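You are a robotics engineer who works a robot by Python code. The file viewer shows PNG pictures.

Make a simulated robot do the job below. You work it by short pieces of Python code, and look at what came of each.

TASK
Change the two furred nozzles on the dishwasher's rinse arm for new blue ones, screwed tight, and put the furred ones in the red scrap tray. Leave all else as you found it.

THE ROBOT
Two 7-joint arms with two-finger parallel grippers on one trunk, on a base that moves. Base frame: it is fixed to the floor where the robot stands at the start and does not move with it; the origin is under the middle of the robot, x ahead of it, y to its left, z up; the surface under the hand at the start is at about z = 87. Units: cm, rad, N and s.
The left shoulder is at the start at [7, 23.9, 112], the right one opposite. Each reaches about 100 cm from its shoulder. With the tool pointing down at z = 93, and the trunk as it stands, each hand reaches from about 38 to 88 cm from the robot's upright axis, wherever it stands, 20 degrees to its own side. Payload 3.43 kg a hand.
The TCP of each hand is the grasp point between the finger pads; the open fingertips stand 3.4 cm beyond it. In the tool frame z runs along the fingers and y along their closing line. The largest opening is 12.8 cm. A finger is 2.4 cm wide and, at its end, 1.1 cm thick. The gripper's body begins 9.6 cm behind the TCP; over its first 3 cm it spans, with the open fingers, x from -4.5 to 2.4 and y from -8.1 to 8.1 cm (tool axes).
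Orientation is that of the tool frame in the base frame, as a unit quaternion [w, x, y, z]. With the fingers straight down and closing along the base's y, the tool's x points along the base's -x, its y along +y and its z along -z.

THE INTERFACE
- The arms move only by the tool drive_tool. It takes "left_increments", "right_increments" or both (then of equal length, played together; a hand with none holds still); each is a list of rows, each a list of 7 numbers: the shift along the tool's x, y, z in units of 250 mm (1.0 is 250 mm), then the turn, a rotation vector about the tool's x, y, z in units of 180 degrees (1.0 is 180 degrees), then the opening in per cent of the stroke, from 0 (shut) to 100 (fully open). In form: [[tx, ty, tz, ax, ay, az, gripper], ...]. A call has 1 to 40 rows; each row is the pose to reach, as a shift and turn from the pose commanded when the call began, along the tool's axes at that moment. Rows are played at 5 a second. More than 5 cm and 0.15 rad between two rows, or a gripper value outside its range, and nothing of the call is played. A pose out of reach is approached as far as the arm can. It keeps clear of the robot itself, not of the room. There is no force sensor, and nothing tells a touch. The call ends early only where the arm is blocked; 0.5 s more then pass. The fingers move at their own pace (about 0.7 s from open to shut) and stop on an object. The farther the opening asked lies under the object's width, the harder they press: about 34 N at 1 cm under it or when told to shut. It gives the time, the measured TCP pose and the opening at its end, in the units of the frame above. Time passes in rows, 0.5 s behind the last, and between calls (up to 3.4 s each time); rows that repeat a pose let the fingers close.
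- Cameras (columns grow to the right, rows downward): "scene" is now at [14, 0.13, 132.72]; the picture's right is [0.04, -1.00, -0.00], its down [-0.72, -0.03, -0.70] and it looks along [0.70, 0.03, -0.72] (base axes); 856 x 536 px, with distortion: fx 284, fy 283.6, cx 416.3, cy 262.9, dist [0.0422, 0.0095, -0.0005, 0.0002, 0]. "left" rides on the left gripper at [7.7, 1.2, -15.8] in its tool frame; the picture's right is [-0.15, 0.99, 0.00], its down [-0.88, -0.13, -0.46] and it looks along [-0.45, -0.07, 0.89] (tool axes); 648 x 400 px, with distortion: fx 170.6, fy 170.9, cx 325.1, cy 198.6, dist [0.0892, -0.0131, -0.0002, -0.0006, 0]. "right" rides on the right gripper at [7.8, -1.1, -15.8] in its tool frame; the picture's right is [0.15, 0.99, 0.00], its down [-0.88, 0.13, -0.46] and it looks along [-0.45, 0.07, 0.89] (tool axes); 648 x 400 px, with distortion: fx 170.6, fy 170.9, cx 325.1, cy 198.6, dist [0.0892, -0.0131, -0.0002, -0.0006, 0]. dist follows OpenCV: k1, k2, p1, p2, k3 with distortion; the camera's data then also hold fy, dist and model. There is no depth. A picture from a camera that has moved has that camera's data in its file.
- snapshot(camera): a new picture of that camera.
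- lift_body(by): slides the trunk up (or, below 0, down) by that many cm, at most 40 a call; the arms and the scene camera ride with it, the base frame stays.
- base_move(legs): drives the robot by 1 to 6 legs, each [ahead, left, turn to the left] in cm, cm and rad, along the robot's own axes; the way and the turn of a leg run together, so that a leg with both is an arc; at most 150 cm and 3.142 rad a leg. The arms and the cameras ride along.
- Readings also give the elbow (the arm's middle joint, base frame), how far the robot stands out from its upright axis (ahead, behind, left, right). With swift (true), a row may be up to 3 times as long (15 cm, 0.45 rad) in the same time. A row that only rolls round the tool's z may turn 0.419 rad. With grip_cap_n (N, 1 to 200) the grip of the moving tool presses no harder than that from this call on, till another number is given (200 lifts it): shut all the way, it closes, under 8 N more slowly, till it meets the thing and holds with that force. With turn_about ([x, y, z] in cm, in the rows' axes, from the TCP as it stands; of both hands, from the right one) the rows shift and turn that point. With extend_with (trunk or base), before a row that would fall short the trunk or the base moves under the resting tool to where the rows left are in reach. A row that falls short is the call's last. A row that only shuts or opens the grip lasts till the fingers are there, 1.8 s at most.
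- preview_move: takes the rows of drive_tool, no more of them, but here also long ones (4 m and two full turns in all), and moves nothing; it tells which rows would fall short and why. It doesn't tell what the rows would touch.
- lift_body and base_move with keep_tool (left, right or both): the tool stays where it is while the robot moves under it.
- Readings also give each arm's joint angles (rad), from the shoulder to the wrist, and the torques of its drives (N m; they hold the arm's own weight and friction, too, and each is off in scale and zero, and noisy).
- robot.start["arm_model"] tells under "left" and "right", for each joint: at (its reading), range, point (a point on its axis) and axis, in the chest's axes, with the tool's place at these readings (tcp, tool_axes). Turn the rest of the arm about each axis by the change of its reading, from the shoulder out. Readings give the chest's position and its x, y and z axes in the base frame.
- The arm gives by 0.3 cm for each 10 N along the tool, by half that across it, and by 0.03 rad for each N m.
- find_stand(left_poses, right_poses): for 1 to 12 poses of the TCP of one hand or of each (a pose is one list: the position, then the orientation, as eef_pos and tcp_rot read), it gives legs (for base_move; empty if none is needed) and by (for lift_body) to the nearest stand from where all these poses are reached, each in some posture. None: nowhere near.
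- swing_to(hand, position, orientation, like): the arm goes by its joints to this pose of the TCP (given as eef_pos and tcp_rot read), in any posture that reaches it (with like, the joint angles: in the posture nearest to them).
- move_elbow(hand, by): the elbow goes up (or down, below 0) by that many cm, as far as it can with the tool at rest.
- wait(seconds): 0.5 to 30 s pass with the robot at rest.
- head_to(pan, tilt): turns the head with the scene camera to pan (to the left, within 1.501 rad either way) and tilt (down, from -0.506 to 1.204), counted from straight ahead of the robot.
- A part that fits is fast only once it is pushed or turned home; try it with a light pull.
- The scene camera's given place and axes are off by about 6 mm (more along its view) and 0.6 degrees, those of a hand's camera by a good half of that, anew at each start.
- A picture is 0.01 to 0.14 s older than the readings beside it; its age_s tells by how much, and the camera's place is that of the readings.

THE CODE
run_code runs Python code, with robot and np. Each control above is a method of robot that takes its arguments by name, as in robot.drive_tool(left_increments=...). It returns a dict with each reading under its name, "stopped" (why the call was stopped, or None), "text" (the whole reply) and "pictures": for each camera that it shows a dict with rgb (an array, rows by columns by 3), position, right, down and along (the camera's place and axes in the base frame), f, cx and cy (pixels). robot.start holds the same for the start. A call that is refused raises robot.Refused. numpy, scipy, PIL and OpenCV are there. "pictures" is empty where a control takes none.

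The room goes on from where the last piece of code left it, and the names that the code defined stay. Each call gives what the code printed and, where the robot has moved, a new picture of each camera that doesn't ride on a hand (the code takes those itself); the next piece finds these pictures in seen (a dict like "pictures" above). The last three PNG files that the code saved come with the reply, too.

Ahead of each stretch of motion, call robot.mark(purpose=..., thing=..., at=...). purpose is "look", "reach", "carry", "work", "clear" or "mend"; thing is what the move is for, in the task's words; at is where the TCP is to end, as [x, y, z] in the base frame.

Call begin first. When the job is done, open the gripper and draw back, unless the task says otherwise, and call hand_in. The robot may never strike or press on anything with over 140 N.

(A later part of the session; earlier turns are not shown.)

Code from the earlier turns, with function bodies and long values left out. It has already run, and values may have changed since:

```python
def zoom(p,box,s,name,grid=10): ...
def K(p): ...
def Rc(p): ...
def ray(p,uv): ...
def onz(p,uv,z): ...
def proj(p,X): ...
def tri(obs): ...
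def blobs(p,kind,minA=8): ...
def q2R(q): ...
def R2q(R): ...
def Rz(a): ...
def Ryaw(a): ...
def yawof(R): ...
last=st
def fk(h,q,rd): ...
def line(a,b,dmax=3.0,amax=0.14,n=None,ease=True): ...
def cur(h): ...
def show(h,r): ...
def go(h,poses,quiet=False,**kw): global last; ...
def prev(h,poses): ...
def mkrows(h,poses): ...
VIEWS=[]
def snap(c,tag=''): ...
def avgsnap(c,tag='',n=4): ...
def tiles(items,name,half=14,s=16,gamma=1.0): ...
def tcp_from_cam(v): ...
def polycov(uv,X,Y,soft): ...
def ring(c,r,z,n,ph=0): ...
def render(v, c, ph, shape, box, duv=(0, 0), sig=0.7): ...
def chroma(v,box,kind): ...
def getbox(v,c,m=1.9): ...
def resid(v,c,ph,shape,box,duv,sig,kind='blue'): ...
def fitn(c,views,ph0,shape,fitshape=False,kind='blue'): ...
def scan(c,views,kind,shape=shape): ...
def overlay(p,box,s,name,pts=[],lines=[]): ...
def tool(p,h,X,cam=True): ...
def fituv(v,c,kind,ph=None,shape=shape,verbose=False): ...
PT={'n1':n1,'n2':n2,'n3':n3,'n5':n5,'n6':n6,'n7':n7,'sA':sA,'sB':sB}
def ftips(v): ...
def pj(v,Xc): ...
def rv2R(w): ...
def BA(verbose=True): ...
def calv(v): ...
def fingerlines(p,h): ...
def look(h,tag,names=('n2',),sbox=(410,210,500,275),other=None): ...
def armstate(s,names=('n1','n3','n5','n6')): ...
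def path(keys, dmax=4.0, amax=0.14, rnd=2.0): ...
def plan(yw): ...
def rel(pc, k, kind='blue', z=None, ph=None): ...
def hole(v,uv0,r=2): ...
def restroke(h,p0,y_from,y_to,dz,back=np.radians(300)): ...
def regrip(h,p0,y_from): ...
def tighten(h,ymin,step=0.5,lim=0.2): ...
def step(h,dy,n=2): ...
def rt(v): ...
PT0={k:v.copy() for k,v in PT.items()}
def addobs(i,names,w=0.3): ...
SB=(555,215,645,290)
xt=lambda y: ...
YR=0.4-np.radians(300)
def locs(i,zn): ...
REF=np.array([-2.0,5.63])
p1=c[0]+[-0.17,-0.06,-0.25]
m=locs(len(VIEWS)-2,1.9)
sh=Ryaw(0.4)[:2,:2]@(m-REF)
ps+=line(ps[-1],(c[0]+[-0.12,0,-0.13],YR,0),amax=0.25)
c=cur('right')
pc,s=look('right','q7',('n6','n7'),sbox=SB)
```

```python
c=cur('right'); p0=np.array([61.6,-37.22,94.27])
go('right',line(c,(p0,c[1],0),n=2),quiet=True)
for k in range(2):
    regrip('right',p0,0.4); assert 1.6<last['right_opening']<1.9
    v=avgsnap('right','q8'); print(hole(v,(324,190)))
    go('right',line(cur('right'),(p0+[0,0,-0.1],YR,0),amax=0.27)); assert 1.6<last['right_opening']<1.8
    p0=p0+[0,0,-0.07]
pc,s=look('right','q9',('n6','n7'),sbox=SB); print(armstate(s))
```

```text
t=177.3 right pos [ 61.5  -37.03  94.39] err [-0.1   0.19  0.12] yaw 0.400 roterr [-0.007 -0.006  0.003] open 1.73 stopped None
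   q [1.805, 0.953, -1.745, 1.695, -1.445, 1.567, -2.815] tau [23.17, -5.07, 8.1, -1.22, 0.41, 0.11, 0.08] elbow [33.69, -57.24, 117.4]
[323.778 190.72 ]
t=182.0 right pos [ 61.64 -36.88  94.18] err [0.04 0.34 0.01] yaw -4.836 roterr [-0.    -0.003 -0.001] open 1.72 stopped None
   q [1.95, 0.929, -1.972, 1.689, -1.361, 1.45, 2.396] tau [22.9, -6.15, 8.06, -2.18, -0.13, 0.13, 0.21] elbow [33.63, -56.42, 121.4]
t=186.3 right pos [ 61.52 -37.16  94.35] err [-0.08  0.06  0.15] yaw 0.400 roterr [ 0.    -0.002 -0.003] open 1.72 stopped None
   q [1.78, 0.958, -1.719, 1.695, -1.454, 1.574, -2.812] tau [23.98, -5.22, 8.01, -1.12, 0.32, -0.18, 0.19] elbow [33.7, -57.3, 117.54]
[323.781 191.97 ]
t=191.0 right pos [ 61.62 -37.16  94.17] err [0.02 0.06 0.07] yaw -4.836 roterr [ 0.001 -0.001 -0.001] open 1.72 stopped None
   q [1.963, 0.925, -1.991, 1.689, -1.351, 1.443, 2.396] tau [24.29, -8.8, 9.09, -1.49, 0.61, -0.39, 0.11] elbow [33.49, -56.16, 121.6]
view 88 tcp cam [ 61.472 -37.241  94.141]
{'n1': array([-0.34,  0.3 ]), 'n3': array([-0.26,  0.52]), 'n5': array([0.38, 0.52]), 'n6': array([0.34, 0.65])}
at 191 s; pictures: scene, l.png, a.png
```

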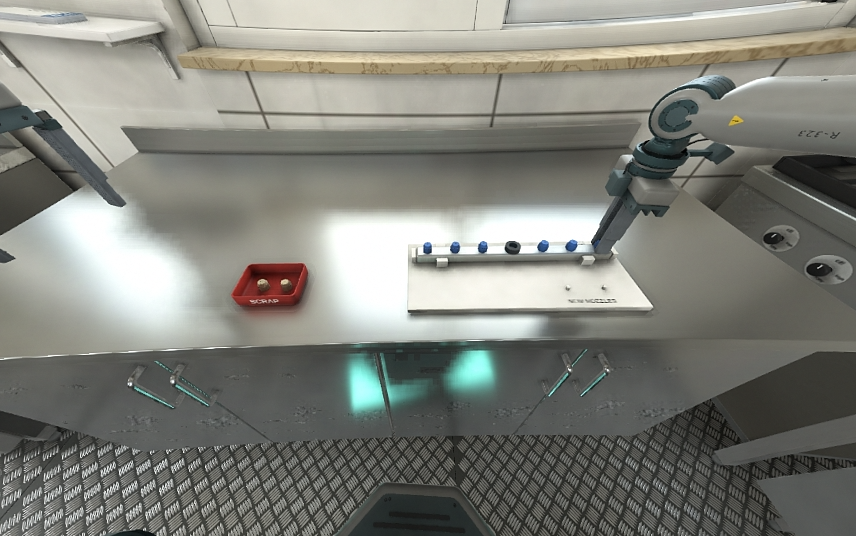

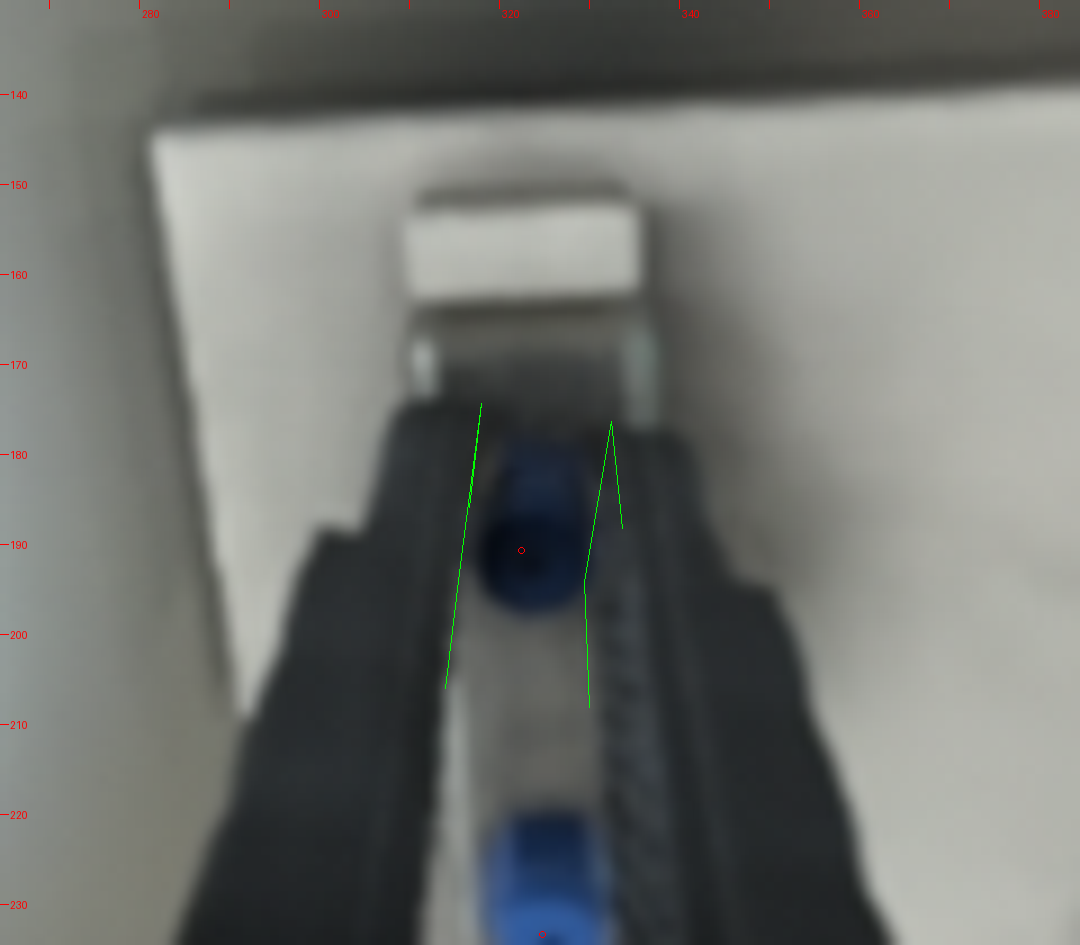

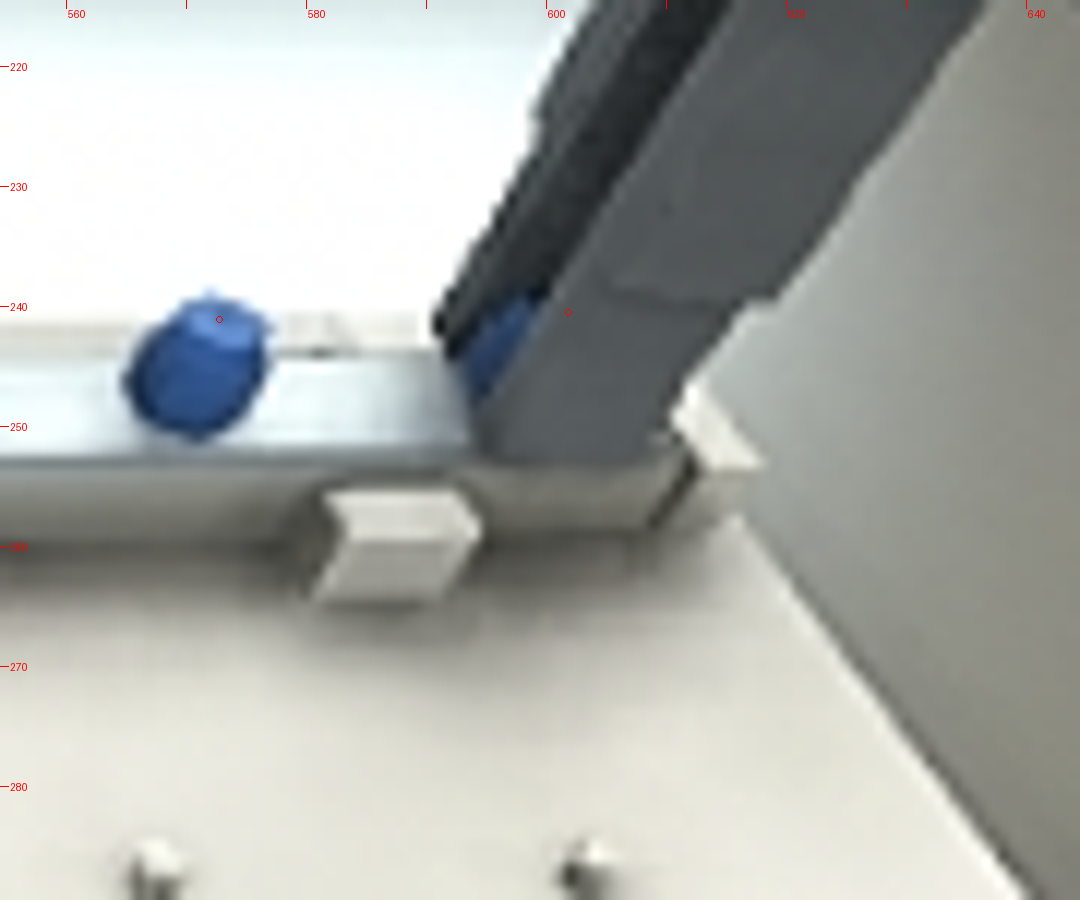

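```python
c=cur('right'); p0=np.array([61.62,-37.2,94.13])
ps=[(c[0],c[1],3.3)]; ps+=line(ps[-1],(p0,0.4,3.3),amax=0.38)
go('right',ps)
pc=calv(avgsnap('right','q10')); d=rel(pc,'n7','blue',z=92.43); print(d)
assert np.linalg.norm(d)<0.45
p0=p0+0.8*d
go('right',[(p0,0.4,3.3),(p0,0.4,0)]); assert 1.6<last['right_opening']<1.8
v=avgsnap('right','q11'); print(hole(v,(324,190)))
r=go('right',line(cur('right'),(p0+[0,0,-0.05],0.4-2.7,0),amax=0.25))
vs=[v,avgsnap('right','t')]
for i in range(7):
    if r['right_joint torques'][6]>0.5 or r['right_opening']>1.8: break
    r=step('right',-0.18); vs.append(avgsnap('right','t'))
tiles([(x,(324,187)) for x in vs],'r.png',half=14,s=15,gamma=0.5)
pc,s=look('right','q12',('n6','n7'),sbox=SB); print(armstate(s))
```

```text
t=195.1 right pos [ 61.58 -37.19  94.27] err [-0.04  0.01  0.14] yaw 0.400 roterr [-0.002 -0.002 -0.001] open 3.38 stopped None
   q [1.805, 0.955, -1.749, 1.689, -1.44, 1.566, -2.817] tau [23.17, -4.71, 7.86, -1.31, 0.23, 0.09, 0.08] elbow [33.86, -56.83, 117.96]
n7 seen at [ 61.504 -36.93   92.43 ] tool frame [-0.077  0.096  1.726]
[0.033 0.119 0.   ]
t=195.7 right pos [ 61.58 -37.16  94.28] err [-0.067 -0.055  0.15 ] yaw 0.400 roterr [-0.002 -0.    -0.001] open 1.75 stopped None
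   q [1.805, 0.953, -1.749, 1.689, -1.44, 1.567, -2.819] tau [22.62, -5.19, 8.65, -1.01, 0.2, -0.06, 0.09] elbow [33.86, -56.83, 117.96]
[323.588 190.955]
t=198.6 right pos [ 61.59 -37.15  94.23] err [-0.057 -0.045  0.15 ] yaw -2.300 roterr [-0.005 -0.002 -0.001] open 1.74 stopped None
   q [1.857, 0.946, -1.831, 1.693, -1.417, 1.522, -0.119] tau [24.1, -6.67, 8.72, -0.4, 0.49, -0.59, 0.12] elbow [33.71, -56.78, 119.11]
yaw -2.48 tau [23.48, -6.68, 9.2, -0.67, 0.78, -0.62, 0.22] open 1.74 lag [-0.005  0.002 -0.002] z [61.56, -37.19, 94.15]
yaw -2.66 tau [22.75, -7.82, 7.97, -1.19, 0.15, -0.75, 0.28] open 1.75 lag [-0.002 -0.     0.009] z [61.56, -37.19, 94.15]
yaw -2.84 tau [23.12, -7.24, 9.14, -1.81, 0.62, -0.97, 0.74] open 1.8 lag [-0.002 -0.     0.018] z [61.58, -37.18, 94.15]
view 96 tcp cam [ 61.734 -36.933  94.103]
{'n1': array([-0.26,  0.34]), 'n3': array([-0.33,  0.57]), 'n5': array([0.44, 0.63]), 'n6': array([0.29, 0.49])}
at 201 s; pictures: scene, r.png, l.png, a.png
```

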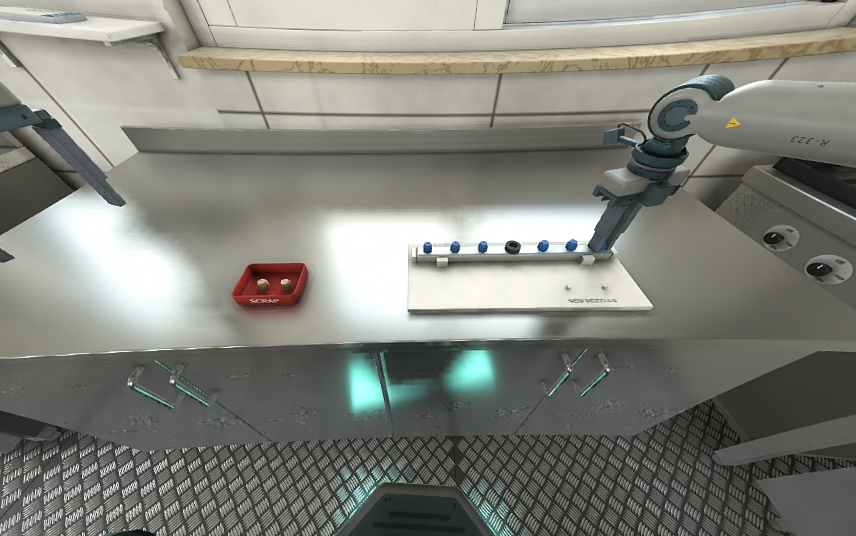

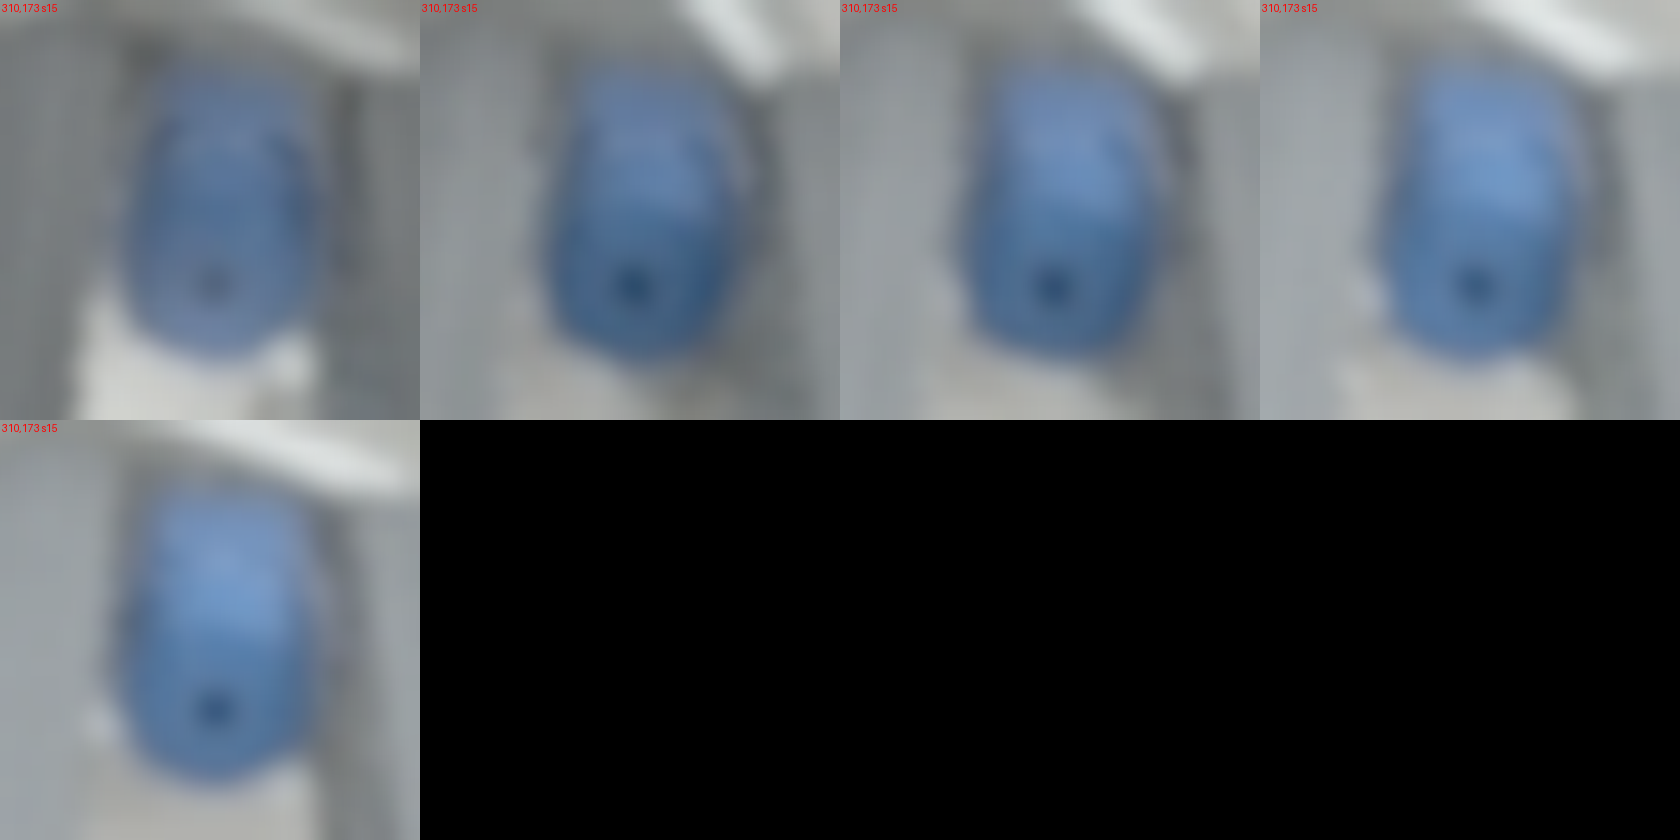

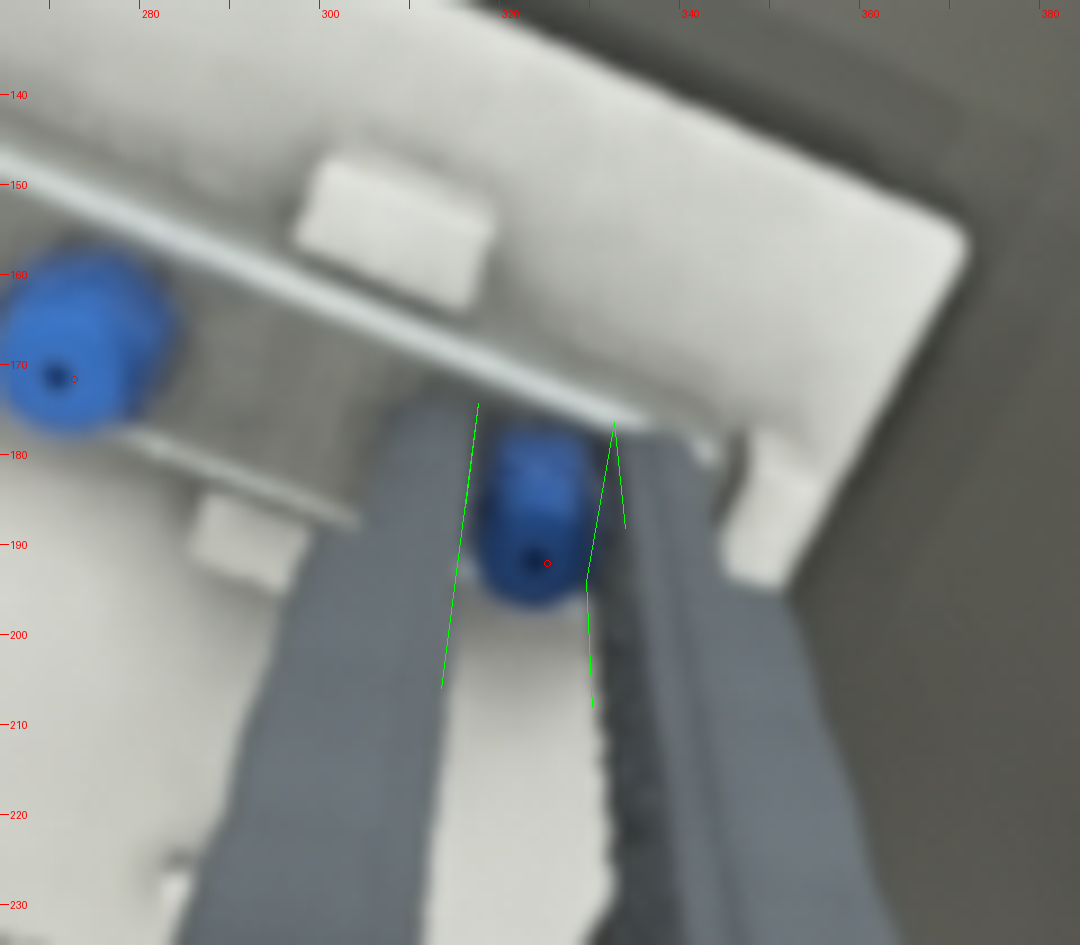

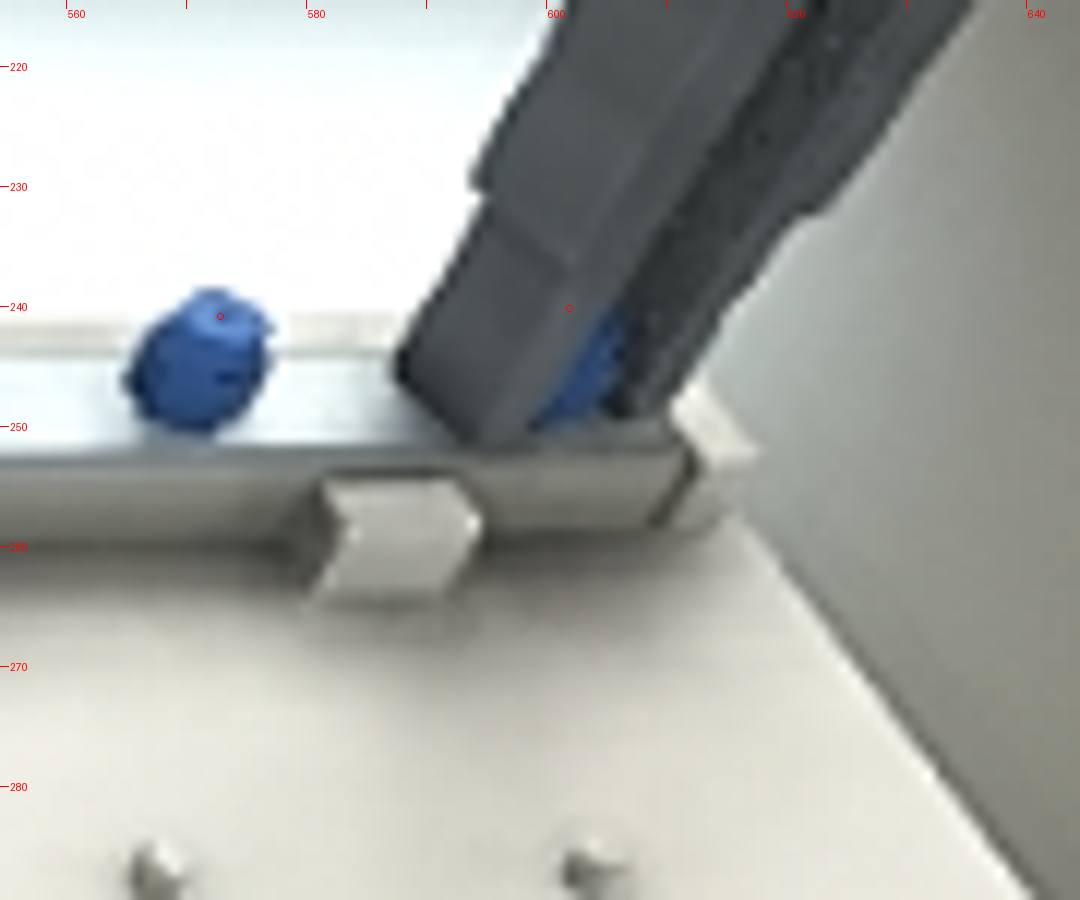

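```python
robot.mark(purpose='clear',thing='new blue nozzle on the right stud',at=[51,-43,110])
c=cur('right')
ps=[(c[0],c[1],3.4)]
ps+=path([ps[-1],(c[0]+[0,0,8],c[1],3.4),([51,-43,110],-2.4,12.8)],rnd=3)
ps+=[ps[-1]]
r=prev('right',ps)
if 'every row' in r['text']:
    go('right',ps); print(last['left_opening'],last['right_opening'])
    s=calv(avgsnap('scene','end')); zoom(s,(395,220,665,325),6,'a.png'); zoom(s,(220,240,320,320),8,'r.png')
    PT.update({k:PT0[k] for k in('n5','n6','n7')})
    print({k:(fituv(s,PT[k],'blue')-proj(s,PT[k])[0]).round(2) for k in('n1','n2','n3','n5','n6','n7')})
    zoom(avgsnap('right','end'),(150,20,500,260),4,'l.png')
```

```text
every row is in reach
t=204.1 right pos [ 50.84 -42.67 110.29] err [-0.16  0.33  0.29] yaw -2.400 roterr [-0.001 -0.003  0.001] open 12.74 stopped None
   q [2.175, 1.141, -1.745, 1.833, -1.229, 1.864, -0.021] tau [17.25, -11.13, 7.77, -1.79, 0.24, 0.04, 0.19] elbow [24.49, -61.25, 123.5]
12.6 12.74
{'n1': array([-0.34,  0.14]), 'n2': array([-0.23,  0.11]), 'n3': array([-0.24,  0.43]), 'n5': array([-0.4,  0.3]), 'n6': array([-0.15,  0.49]), 'n7': array([0.1 , 0.28])}
at 204 s; pictures: scene, a.png, r.png, l.png
```

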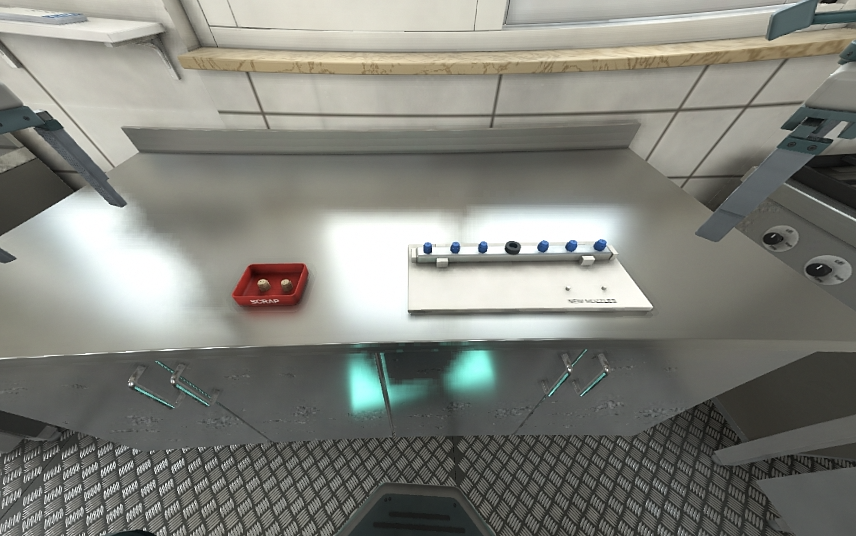

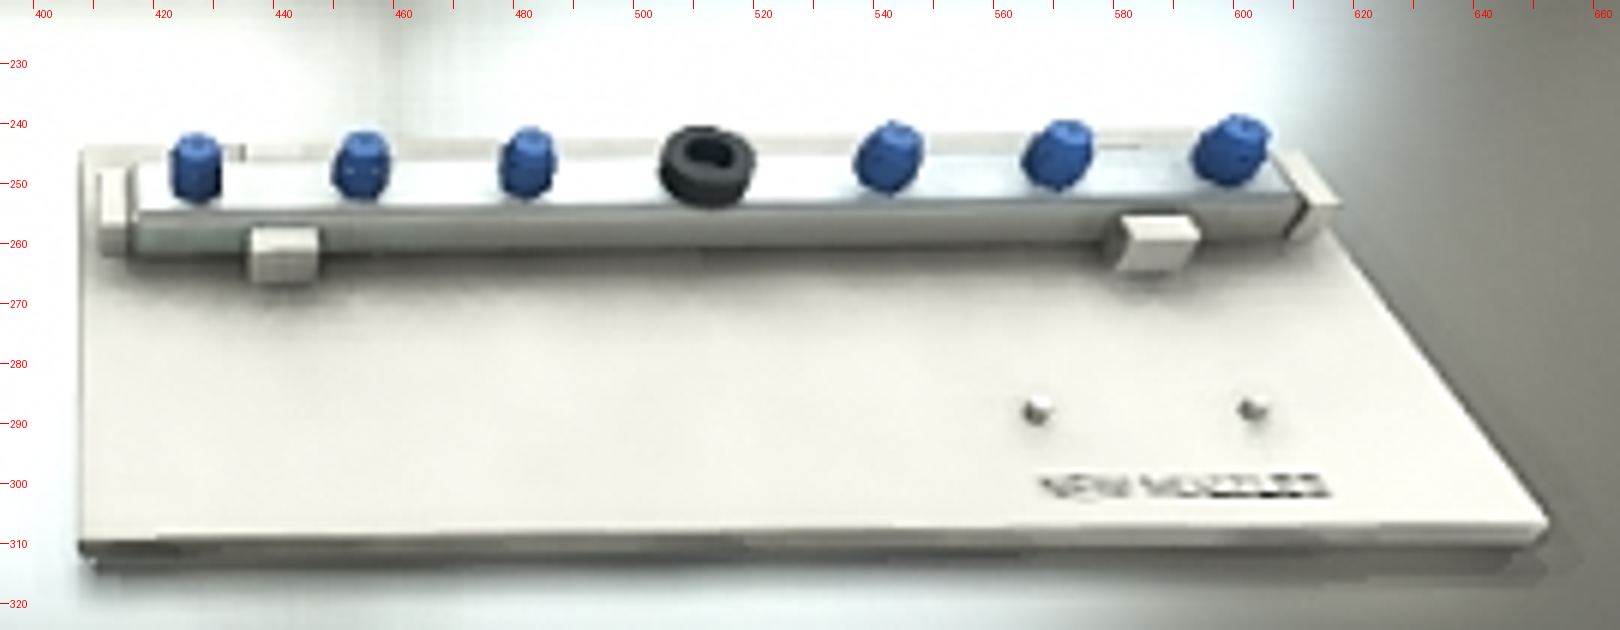

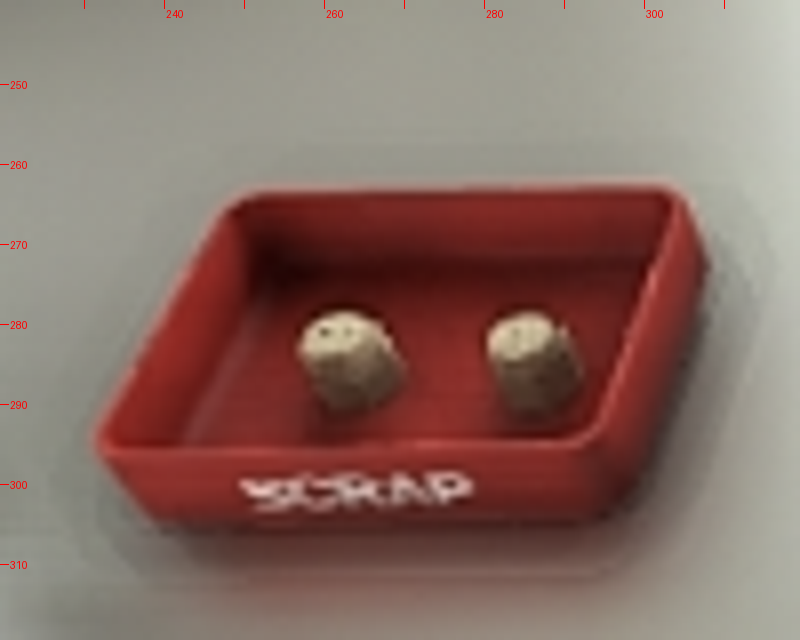

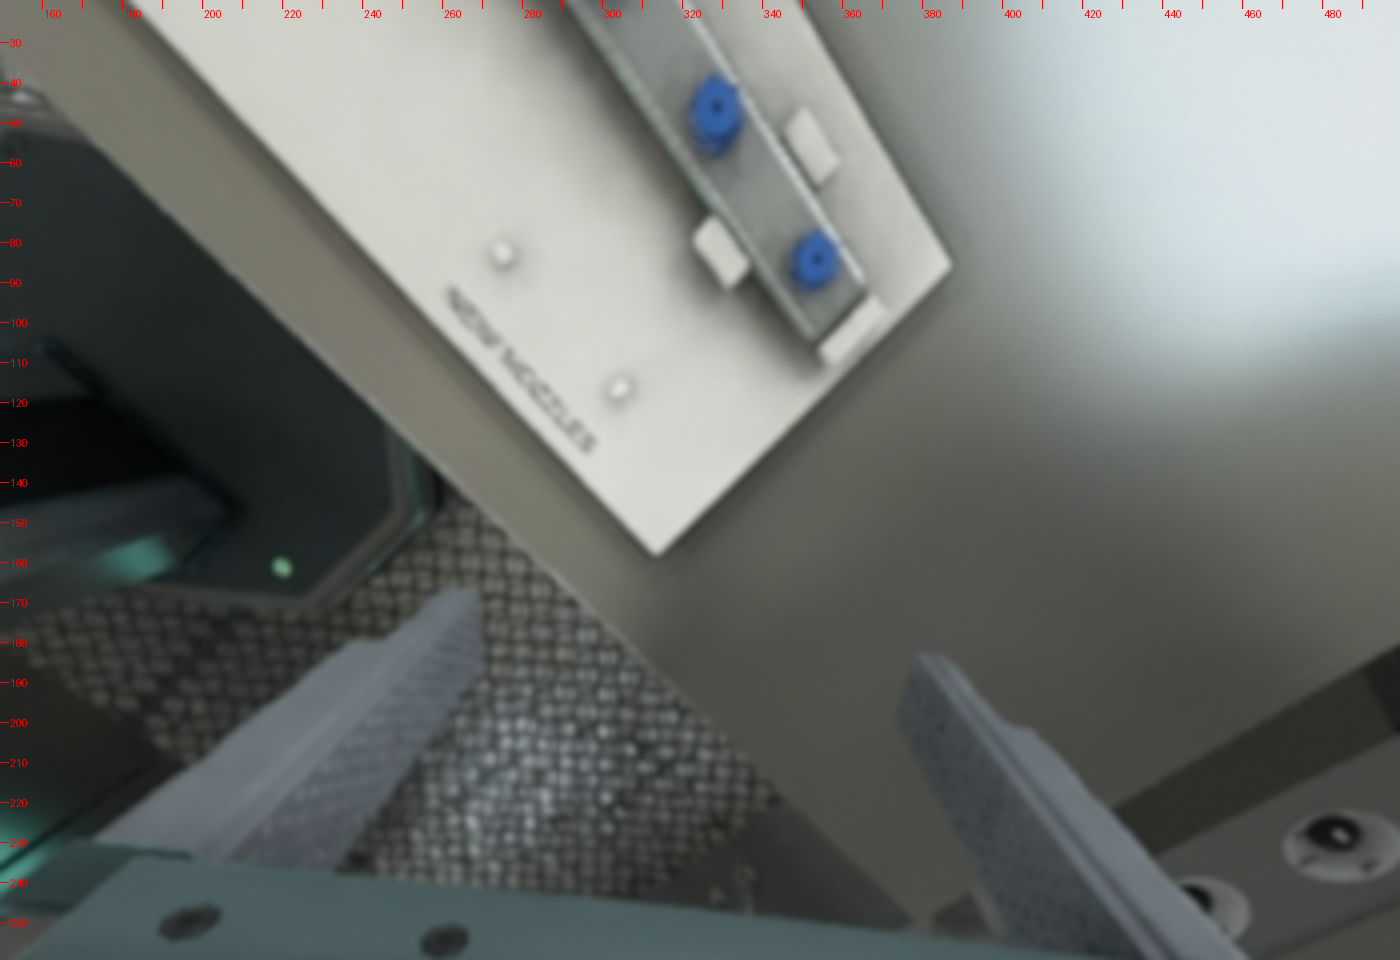

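Request:
hand_in()

```text
Handed in.
```

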